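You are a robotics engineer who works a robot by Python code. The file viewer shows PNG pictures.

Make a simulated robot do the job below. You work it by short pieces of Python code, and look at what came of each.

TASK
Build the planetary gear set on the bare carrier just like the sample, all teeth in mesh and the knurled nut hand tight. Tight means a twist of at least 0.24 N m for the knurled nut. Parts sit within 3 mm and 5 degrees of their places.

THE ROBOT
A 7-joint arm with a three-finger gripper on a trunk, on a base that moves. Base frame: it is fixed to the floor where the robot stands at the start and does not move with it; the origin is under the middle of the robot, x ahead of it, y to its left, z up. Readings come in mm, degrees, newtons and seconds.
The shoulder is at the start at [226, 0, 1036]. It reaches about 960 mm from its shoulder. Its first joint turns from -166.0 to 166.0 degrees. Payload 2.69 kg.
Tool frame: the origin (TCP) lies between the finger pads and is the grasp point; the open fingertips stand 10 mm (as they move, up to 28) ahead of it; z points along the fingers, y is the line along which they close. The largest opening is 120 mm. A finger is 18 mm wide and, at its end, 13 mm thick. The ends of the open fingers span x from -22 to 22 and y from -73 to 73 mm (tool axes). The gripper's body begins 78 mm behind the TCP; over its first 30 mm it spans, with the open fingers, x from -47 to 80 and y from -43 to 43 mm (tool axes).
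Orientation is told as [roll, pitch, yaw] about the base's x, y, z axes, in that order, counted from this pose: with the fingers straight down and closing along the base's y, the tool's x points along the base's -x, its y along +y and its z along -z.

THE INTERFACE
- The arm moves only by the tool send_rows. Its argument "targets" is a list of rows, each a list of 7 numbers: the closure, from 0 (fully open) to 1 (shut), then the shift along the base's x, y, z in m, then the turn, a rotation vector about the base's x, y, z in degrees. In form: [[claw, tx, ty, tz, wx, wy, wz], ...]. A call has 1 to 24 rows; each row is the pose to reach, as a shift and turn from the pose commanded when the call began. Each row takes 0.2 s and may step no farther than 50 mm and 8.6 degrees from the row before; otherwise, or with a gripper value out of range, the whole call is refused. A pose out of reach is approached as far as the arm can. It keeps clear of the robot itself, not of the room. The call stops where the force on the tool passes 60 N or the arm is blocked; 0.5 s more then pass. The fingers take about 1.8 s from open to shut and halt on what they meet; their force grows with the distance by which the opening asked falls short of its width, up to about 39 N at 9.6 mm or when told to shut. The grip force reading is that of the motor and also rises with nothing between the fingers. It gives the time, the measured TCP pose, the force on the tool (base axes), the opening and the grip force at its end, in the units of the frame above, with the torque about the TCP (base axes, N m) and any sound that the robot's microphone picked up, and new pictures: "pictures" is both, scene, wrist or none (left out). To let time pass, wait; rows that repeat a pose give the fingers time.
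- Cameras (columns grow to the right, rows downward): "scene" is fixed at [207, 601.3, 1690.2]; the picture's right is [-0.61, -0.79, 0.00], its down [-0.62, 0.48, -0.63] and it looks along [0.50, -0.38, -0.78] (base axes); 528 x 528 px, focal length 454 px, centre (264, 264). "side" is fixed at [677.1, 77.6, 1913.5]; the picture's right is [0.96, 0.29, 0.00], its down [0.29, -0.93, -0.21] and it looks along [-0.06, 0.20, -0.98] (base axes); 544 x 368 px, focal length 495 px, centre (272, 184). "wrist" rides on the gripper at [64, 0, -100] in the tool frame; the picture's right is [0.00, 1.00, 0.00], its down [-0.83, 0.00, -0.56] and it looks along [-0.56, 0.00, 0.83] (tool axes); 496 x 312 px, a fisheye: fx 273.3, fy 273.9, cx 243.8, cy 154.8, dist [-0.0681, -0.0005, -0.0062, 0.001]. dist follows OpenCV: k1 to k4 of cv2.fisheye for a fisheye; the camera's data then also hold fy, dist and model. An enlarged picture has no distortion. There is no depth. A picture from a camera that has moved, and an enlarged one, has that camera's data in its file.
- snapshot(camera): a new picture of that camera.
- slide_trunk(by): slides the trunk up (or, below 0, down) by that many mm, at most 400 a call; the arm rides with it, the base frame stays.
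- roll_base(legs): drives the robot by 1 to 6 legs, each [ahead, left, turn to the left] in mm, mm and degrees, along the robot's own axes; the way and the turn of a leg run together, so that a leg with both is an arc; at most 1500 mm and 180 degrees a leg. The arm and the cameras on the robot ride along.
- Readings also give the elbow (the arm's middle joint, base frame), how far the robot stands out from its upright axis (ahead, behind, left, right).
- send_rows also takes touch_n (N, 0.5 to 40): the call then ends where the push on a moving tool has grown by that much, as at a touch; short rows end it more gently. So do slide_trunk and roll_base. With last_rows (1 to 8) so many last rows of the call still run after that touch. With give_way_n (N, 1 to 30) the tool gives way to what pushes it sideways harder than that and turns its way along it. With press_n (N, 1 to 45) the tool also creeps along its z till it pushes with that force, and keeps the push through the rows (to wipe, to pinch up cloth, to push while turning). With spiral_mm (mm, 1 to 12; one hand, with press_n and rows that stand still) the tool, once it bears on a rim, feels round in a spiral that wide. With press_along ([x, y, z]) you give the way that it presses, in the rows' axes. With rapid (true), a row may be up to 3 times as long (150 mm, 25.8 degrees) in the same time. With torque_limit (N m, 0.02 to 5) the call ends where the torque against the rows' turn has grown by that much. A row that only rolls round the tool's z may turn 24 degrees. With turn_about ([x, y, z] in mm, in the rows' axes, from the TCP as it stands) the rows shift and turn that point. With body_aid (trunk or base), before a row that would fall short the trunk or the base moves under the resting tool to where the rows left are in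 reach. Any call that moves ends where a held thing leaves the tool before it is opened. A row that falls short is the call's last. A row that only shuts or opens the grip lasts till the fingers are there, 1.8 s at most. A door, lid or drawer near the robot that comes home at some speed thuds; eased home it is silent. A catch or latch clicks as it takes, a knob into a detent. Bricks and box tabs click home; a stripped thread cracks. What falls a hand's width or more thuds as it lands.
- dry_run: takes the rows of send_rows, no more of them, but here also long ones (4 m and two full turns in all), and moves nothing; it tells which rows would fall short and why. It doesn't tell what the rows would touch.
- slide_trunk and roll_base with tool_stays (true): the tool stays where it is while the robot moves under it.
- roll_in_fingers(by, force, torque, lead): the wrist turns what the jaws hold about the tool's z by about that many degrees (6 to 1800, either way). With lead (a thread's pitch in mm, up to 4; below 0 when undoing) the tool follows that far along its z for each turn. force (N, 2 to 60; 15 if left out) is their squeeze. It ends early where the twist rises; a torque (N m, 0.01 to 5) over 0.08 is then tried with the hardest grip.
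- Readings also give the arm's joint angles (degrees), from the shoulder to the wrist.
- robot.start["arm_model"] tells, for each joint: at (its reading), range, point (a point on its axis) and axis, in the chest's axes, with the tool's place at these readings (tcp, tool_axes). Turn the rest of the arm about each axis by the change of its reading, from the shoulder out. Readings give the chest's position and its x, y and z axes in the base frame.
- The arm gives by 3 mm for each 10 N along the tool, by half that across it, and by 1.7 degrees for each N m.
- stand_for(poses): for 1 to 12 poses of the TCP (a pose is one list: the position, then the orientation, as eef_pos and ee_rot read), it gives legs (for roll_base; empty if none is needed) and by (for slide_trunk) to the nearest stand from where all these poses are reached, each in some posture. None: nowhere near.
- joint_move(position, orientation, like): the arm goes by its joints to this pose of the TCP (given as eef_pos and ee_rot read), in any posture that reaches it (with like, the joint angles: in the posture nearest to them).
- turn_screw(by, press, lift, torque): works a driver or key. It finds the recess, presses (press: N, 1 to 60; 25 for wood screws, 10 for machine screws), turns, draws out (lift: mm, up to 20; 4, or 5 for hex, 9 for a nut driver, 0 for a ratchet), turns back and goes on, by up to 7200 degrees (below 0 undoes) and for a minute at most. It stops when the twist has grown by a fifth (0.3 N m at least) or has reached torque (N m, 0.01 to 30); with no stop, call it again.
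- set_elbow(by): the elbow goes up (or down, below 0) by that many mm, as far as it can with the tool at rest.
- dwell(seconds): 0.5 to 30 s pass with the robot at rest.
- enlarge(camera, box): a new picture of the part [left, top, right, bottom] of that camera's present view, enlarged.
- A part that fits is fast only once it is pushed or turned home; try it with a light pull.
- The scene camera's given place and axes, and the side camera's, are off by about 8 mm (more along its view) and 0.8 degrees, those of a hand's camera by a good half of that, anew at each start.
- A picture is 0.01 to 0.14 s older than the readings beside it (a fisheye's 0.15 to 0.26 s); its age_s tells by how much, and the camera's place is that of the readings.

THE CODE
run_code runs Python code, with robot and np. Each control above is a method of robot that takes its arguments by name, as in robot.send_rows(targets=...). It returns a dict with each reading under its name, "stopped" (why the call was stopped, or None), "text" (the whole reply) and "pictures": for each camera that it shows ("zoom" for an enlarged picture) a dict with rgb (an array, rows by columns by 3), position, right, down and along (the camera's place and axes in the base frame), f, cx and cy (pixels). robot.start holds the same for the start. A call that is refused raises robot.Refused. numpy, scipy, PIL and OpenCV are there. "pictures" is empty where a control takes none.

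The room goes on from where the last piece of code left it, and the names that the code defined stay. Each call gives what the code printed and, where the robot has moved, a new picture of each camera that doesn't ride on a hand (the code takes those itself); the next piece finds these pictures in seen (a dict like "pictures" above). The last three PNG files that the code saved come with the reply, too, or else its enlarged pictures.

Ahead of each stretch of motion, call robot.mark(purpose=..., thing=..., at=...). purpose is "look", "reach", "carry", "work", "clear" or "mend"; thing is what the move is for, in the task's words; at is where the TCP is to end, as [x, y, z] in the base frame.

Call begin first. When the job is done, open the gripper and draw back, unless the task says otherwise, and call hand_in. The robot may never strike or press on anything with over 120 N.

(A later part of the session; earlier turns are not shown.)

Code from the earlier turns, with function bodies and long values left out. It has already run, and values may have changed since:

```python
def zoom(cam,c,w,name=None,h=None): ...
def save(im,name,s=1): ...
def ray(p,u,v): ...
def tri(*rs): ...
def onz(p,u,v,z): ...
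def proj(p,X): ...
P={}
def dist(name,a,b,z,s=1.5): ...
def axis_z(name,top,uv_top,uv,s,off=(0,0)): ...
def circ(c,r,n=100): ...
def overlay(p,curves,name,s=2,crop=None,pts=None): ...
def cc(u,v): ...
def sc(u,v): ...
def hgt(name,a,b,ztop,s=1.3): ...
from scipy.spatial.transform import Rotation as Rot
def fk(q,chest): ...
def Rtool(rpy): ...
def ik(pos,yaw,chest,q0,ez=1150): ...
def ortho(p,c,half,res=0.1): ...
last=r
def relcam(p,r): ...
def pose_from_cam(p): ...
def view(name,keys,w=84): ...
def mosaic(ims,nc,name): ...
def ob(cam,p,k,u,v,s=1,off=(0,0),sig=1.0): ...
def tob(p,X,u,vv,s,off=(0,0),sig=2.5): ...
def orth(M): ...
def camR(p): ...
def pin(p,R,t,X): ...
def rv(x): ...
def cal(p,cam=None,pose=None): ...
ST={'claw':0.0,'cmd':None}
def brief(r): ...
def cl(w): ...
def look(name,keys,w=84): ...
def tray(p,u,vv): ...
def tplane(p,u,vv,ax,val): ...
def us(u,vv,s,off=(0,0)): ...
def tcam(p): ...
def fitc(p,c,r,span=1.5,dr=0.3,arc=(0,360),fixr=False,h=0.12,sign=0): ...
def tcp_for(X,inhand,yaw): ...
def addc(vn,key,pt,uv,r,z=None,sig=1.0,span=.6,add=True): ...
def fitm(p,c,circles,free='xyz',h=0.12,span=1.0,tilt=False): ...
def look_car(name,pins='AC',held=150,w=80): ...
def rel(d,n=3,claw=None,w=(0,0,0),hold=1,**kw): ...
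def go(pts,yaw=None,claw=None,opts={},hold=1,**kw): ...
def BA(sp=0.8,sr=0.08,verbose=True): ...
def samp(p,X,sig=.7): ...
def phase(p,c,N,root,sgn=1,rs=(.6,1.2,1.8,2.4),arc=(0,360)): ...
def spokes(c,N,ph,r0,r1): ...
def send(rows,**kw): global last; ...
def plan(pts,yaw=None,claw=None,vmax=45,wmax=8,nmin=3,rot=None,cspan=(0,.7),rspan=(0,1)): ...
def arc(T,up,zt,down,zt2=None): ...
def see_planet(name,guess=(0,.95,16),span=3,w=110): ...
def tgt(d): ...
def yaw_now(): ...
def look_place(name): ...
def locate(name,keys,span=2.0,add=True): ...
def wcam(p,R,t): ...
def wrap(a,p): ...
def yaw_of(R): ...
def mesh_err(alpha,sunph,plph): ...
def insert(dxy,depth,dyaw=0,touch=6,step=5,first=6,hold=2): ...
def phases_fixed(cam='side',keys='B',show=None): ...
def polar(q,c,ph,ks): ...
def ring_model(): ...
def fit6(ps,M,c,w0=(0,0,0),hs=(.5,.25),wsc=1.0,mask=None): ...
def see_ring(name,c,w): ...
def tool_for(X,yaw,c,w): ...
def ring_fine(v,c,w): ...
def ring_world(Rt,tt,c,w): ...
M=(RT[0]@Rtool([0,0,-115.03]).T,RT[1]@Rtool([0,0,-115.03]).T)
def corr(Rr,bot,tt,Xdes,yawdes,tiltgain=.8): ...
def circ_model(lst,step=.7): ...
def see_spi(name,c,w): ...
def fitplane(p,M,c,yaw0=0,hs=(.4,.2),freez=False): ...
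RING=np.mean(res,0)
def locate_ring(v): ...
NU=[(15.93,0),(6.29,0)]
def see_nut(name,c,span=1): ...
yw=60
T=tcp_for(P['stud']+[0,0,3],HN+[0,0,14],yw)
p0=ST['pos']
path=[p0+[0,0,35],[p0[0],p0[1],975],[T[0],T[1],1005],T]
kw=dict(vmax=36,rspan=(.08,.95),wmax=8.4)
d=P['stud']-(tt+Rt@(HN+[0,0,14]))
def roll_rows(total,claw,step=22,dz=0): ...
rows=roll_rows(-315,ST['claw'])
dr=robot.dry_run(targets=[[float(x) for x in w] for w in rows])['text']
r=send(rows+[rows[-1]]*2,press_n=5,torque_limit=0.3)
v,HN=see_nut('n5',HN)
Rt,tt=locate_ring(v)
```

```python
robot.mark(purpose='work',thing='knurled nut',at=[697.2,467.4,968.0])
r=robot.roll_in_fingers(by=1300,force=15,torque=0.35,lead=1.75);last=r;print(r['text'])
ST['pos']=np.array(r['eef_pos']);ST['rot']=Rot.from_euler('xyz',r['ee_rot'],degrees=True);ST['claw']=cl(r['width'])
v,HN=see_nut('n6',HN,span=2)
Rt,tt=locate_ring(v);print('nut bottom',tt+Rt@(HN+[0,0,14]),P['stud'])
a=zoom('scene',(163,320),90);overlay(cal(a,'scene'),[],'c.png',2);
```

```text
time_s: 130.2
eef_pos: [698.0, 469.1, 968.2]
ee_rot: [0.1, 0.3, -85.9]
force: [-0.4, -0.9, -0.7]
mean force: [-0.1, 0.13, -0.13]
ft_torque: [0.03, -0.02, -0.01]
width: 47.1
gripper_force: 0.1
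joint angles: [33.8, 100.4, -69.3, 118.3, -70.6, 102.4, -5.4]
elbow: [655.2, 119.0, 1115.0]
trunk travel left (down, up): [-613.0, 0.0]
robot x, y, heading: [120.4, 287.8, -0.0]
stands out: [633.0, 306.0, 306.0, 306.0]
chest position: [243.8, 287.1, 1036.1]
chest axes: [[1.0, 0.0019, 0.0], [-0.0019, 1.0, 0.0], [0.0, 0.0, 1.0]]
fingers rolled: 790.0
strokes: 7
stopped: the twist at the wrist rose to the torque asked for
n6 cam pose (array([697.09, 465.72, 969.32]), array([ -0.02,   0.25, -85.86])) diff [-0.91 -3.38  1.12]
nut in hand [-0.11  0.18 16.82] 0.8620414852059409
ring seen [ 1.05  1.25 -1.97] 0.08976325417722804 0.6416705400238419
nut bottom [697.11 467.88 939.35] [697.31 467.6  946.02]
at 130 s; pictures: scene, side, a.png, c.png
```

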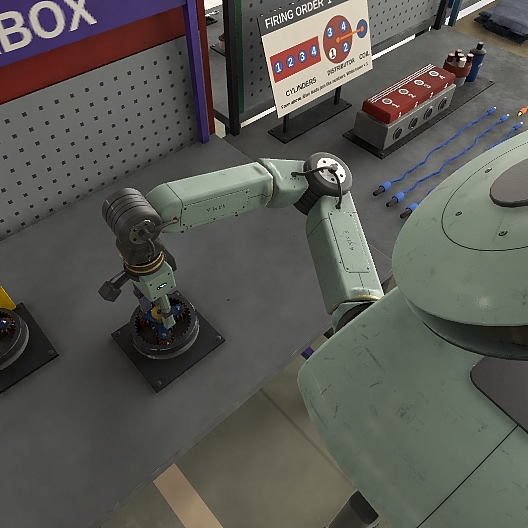

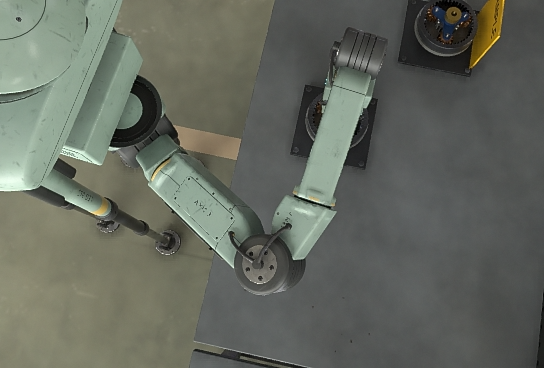

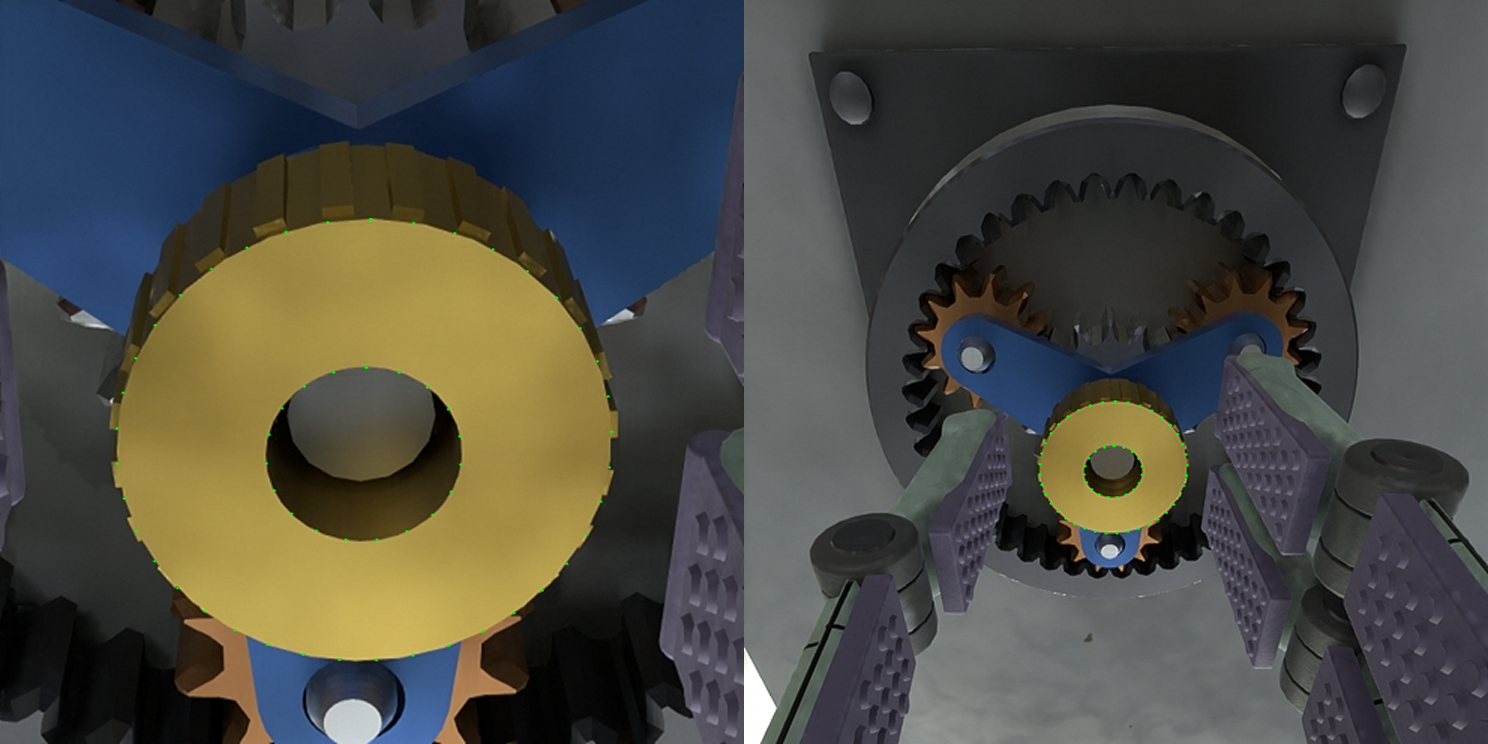

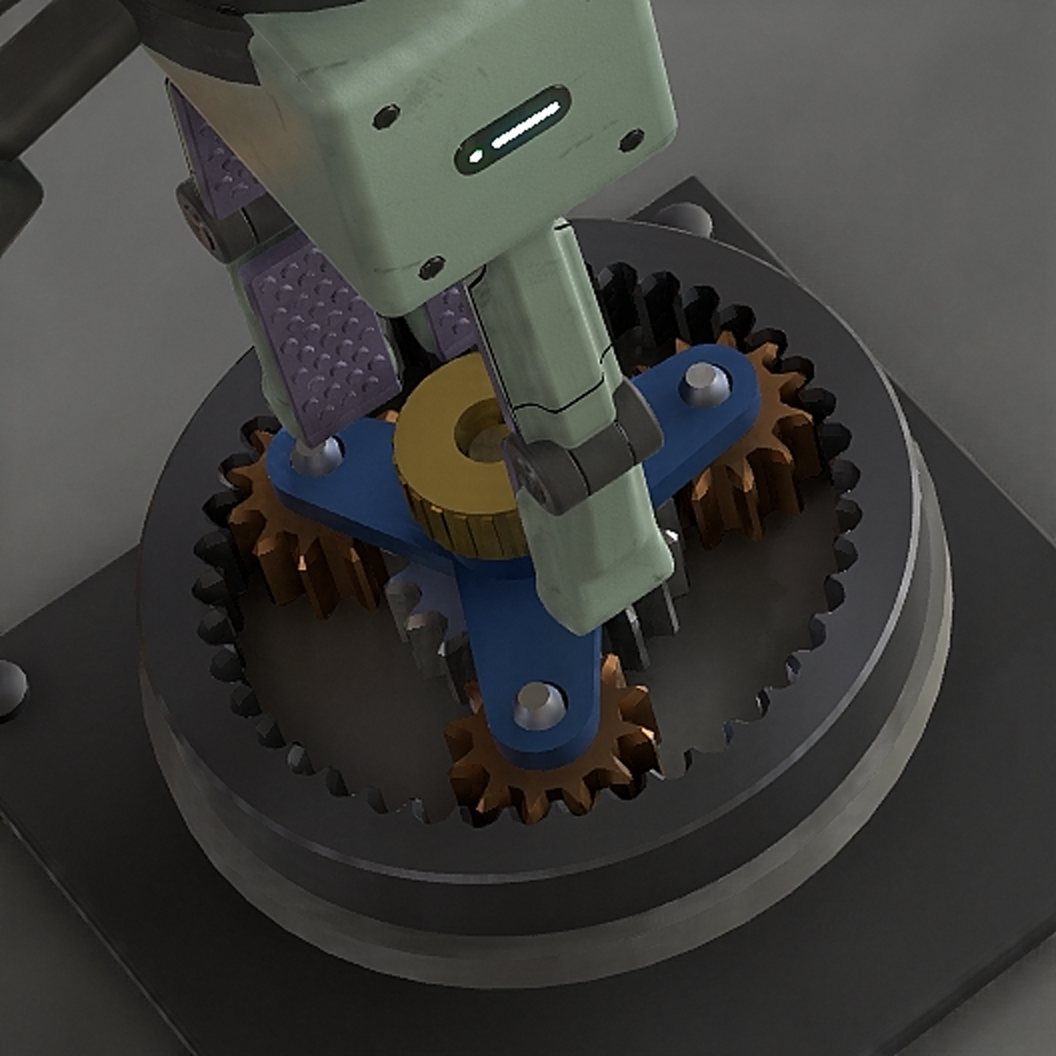

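```python
Rt,tt=locate('n6',['stud','pinA','pinC'],span=3);print('nut top',tt+Rt@HN,'bottom',tt+Rt@(HN+[0,0,14]),P['stud'])
q=wcam(v['held'],Rt,tt);top=tt+Rt@HN
print('nut top on axis',tri(ray(q,*proj(q,top)[0]),(P['stud'],np.array([0,0,1.]))))
print('spider hole',fitm(wcam(v['pinA'],Rt,tt),np.r_[P['pinA'][:2],926],[(4.5,0)],span=.6))
```

```text
stud [0.88 1.62 0.  ] 4.9 0.65
pinA [1.14 1.43 0.  ] 2.51 0.78
pinC [0.93 1.92 0.  ] 2.52 0.9
tool - cmd [-0.96 -1.16  0.98 -0.03] res [ 0.19 -0.25  0.15  0.02 -0.45  0.36]
nut top [697.21 467.92 952.36] bottom [697.2  467.98 938.36] [697.31 467.6  946.02]
nut top on axis (array([697.28, 467.6 , 951.74]), [0.02, 0.02])
spider hole (array([664.01, 483.65, 928.31]), np.float64(0.819243396487164))
at 130 s; pictures: b.png
```

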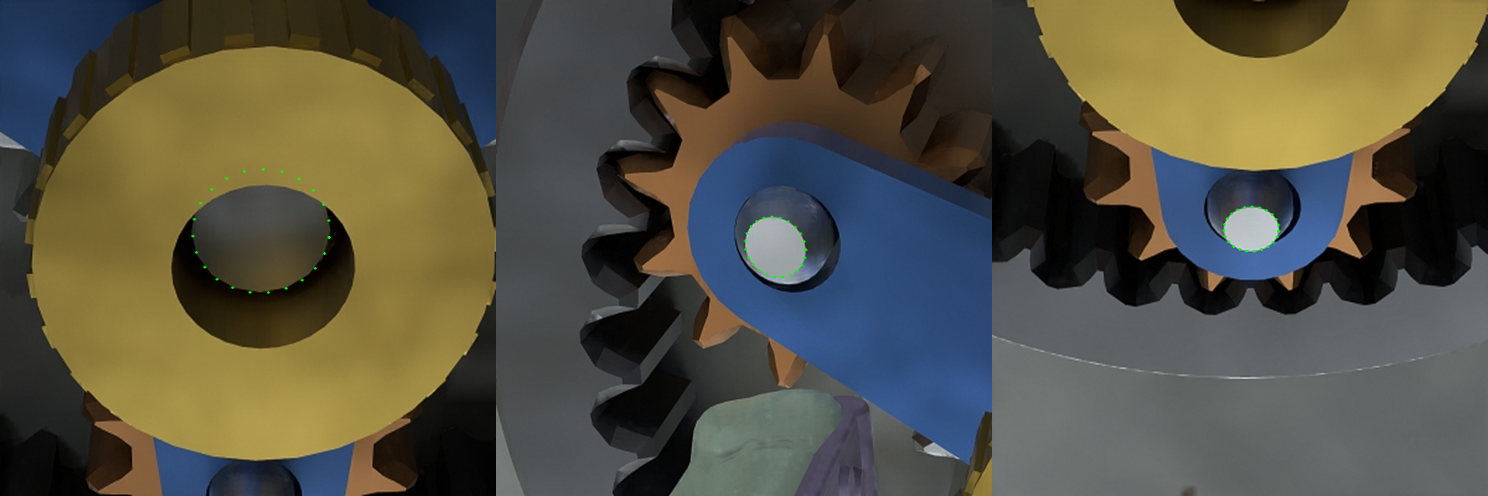

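```python
p0=ST['pos'];T=np.array([670,330,1090.])
path=[p0+[0,0,100],T];kw=dict(vmax=42,cspan=(.1,.8))
dr=robot.dry_run(targets=plan(path,None,0,**kw).tolist())['text'];print(dr);assert dr.startswith('every row')
robot.mark(purpose='clear',thing='knurled nut',at=T.tolist())
r=go(path,None,0,hold=0,**kw)
a=zoom('side',(337,119),110);b=zoom('side',(447,37),110);c=zoom('scene',(164,322),90)
save(np.hstack([a['rgb'],b['rgb']]),'a.png',1.6);save(c['rgb'],'b.png',2)
for p,cam in ((a,'side'),(c,'scene')):
    q=cal(p,cam);print(cam,'ring',fitplane(q,M,RING[:3]),'nut',fitm(q,np.r_[P['stud'][:2],952],NU,free='xy',span=.6,h=.2))
```

```text
every row is in reach
{'stopped': None, 'time_s': 132.0, 'eef_pos': [669.5, 328.8, 1091.0], 'ee_rot': [0.2, 0.3, -85.8], 'force': [-0.4, -0.9, 0.3], 'ft_torque': [-0.01, 0.04, -0.03], 'width': 120.2, 'gripper_force': 0.1, 'joint angles': [58.6, 110.6, -53.0, 117.0, -52.8, 109.6, -22.0], 'elbow': [542.0, 22.1, 1181.6]}
Traceback (most recent call last):
  File "code67", line 7, in <module>
    a=zoom('side',(337,119),110);b=zoom('side',(447,37),110);c=zoom('scene',(164,322),90)
                                   ~~~~^^^^^^^^^^^^^^^^^^^^^
  File "code2", line 5, in zoom
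    r=robot.enlarge(camera=cam,box=[c[0]-w/2,c[1]-h/2,c[0]+w/2,c[1]+h/2])
Refused: -0.20588235294118107 is not a number from 0 to 368
at 132 s; pictures: scene, side, 324_zoom.png
```

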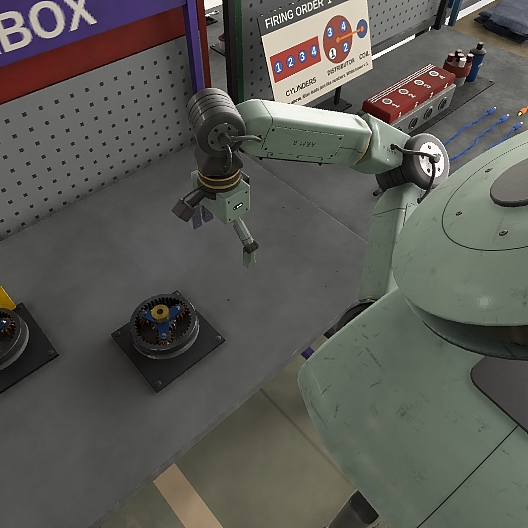

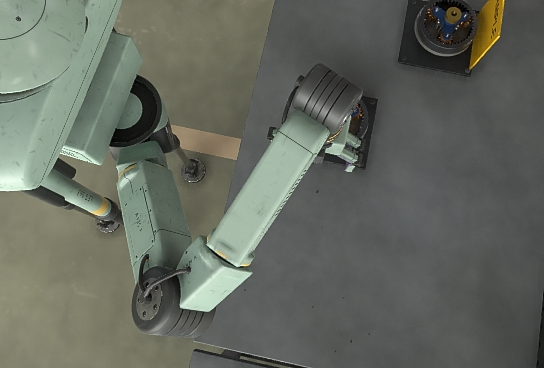

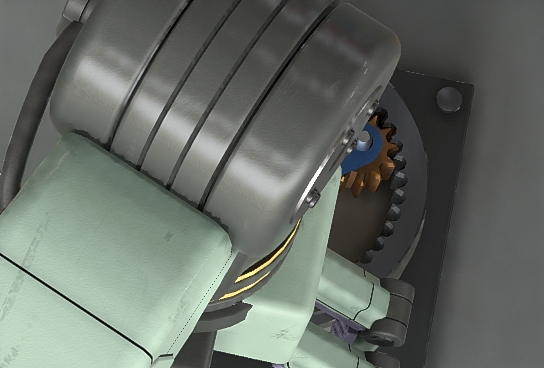

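```python
c=zoom('scene',(164,322),90);save(c['rgb'],'b.png',2.2)
b=zoom('side',(447,38),110);save(b['rgb'],'a.png',1.8)
q=cal(c,'scene');print('ring',fitplane(q,M,RING[:3]),'nut',fitm(q,np.r_[P['stud'][:2],952],NU,free='xy',span=.6,h=.2),P['stud'])
```

```text
ring (array([697.47, 467.03, 920.  ]), np.float64(-0.053711419643136034), np.float64(0.719227803804398)) nut (array([697.41, 467.63, 952.  ]), np.float64(0.8148981718629417)) [697.31 467.6  946.02]
at 132 s; pictures: b.png, a.png
```

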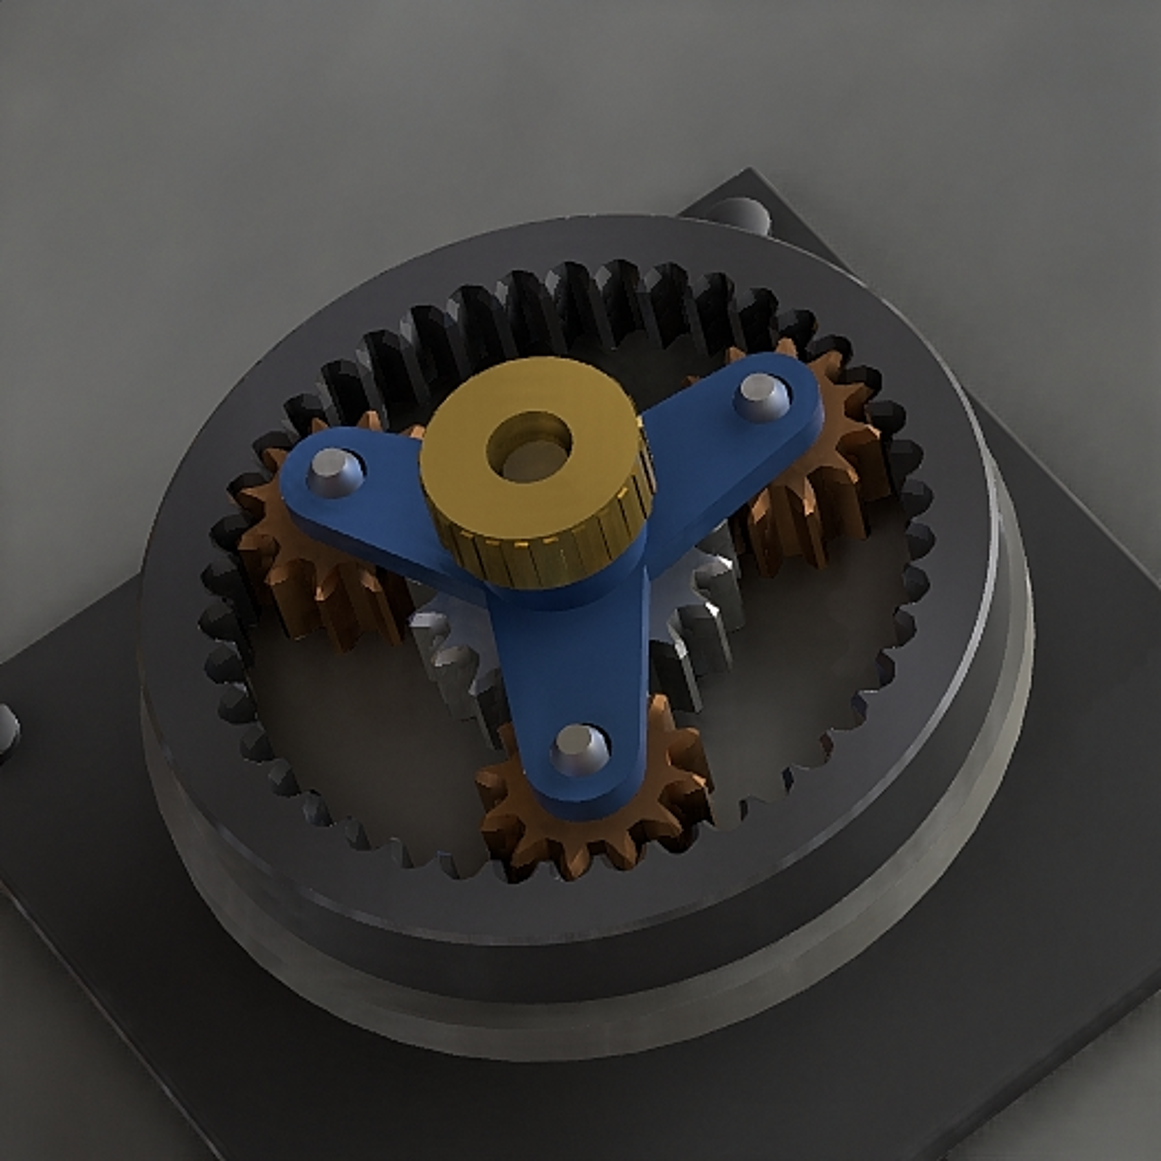

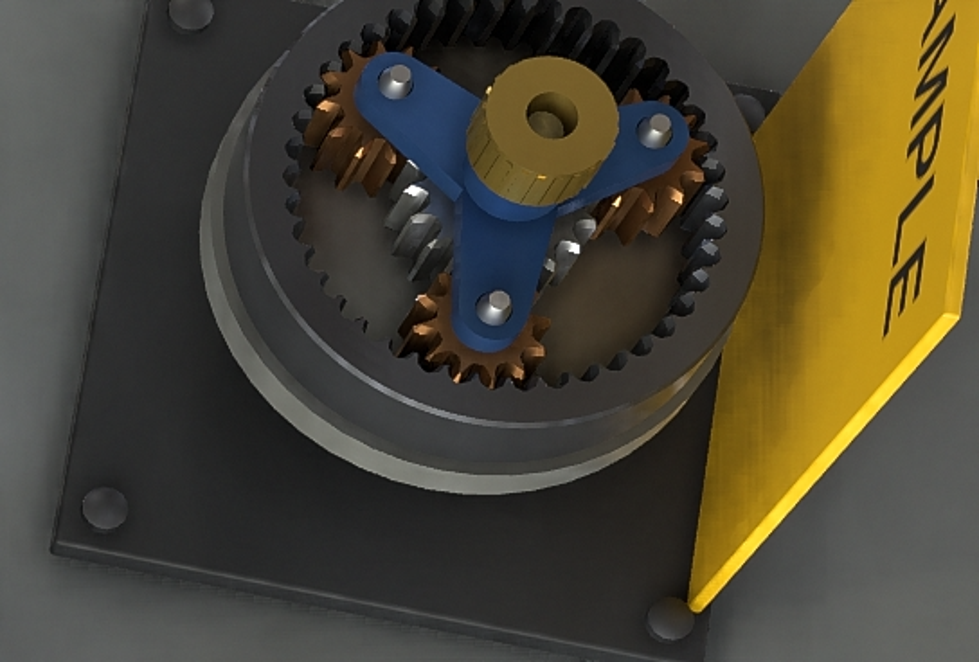

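Request:
hand_in()

```text
Handed in.
```

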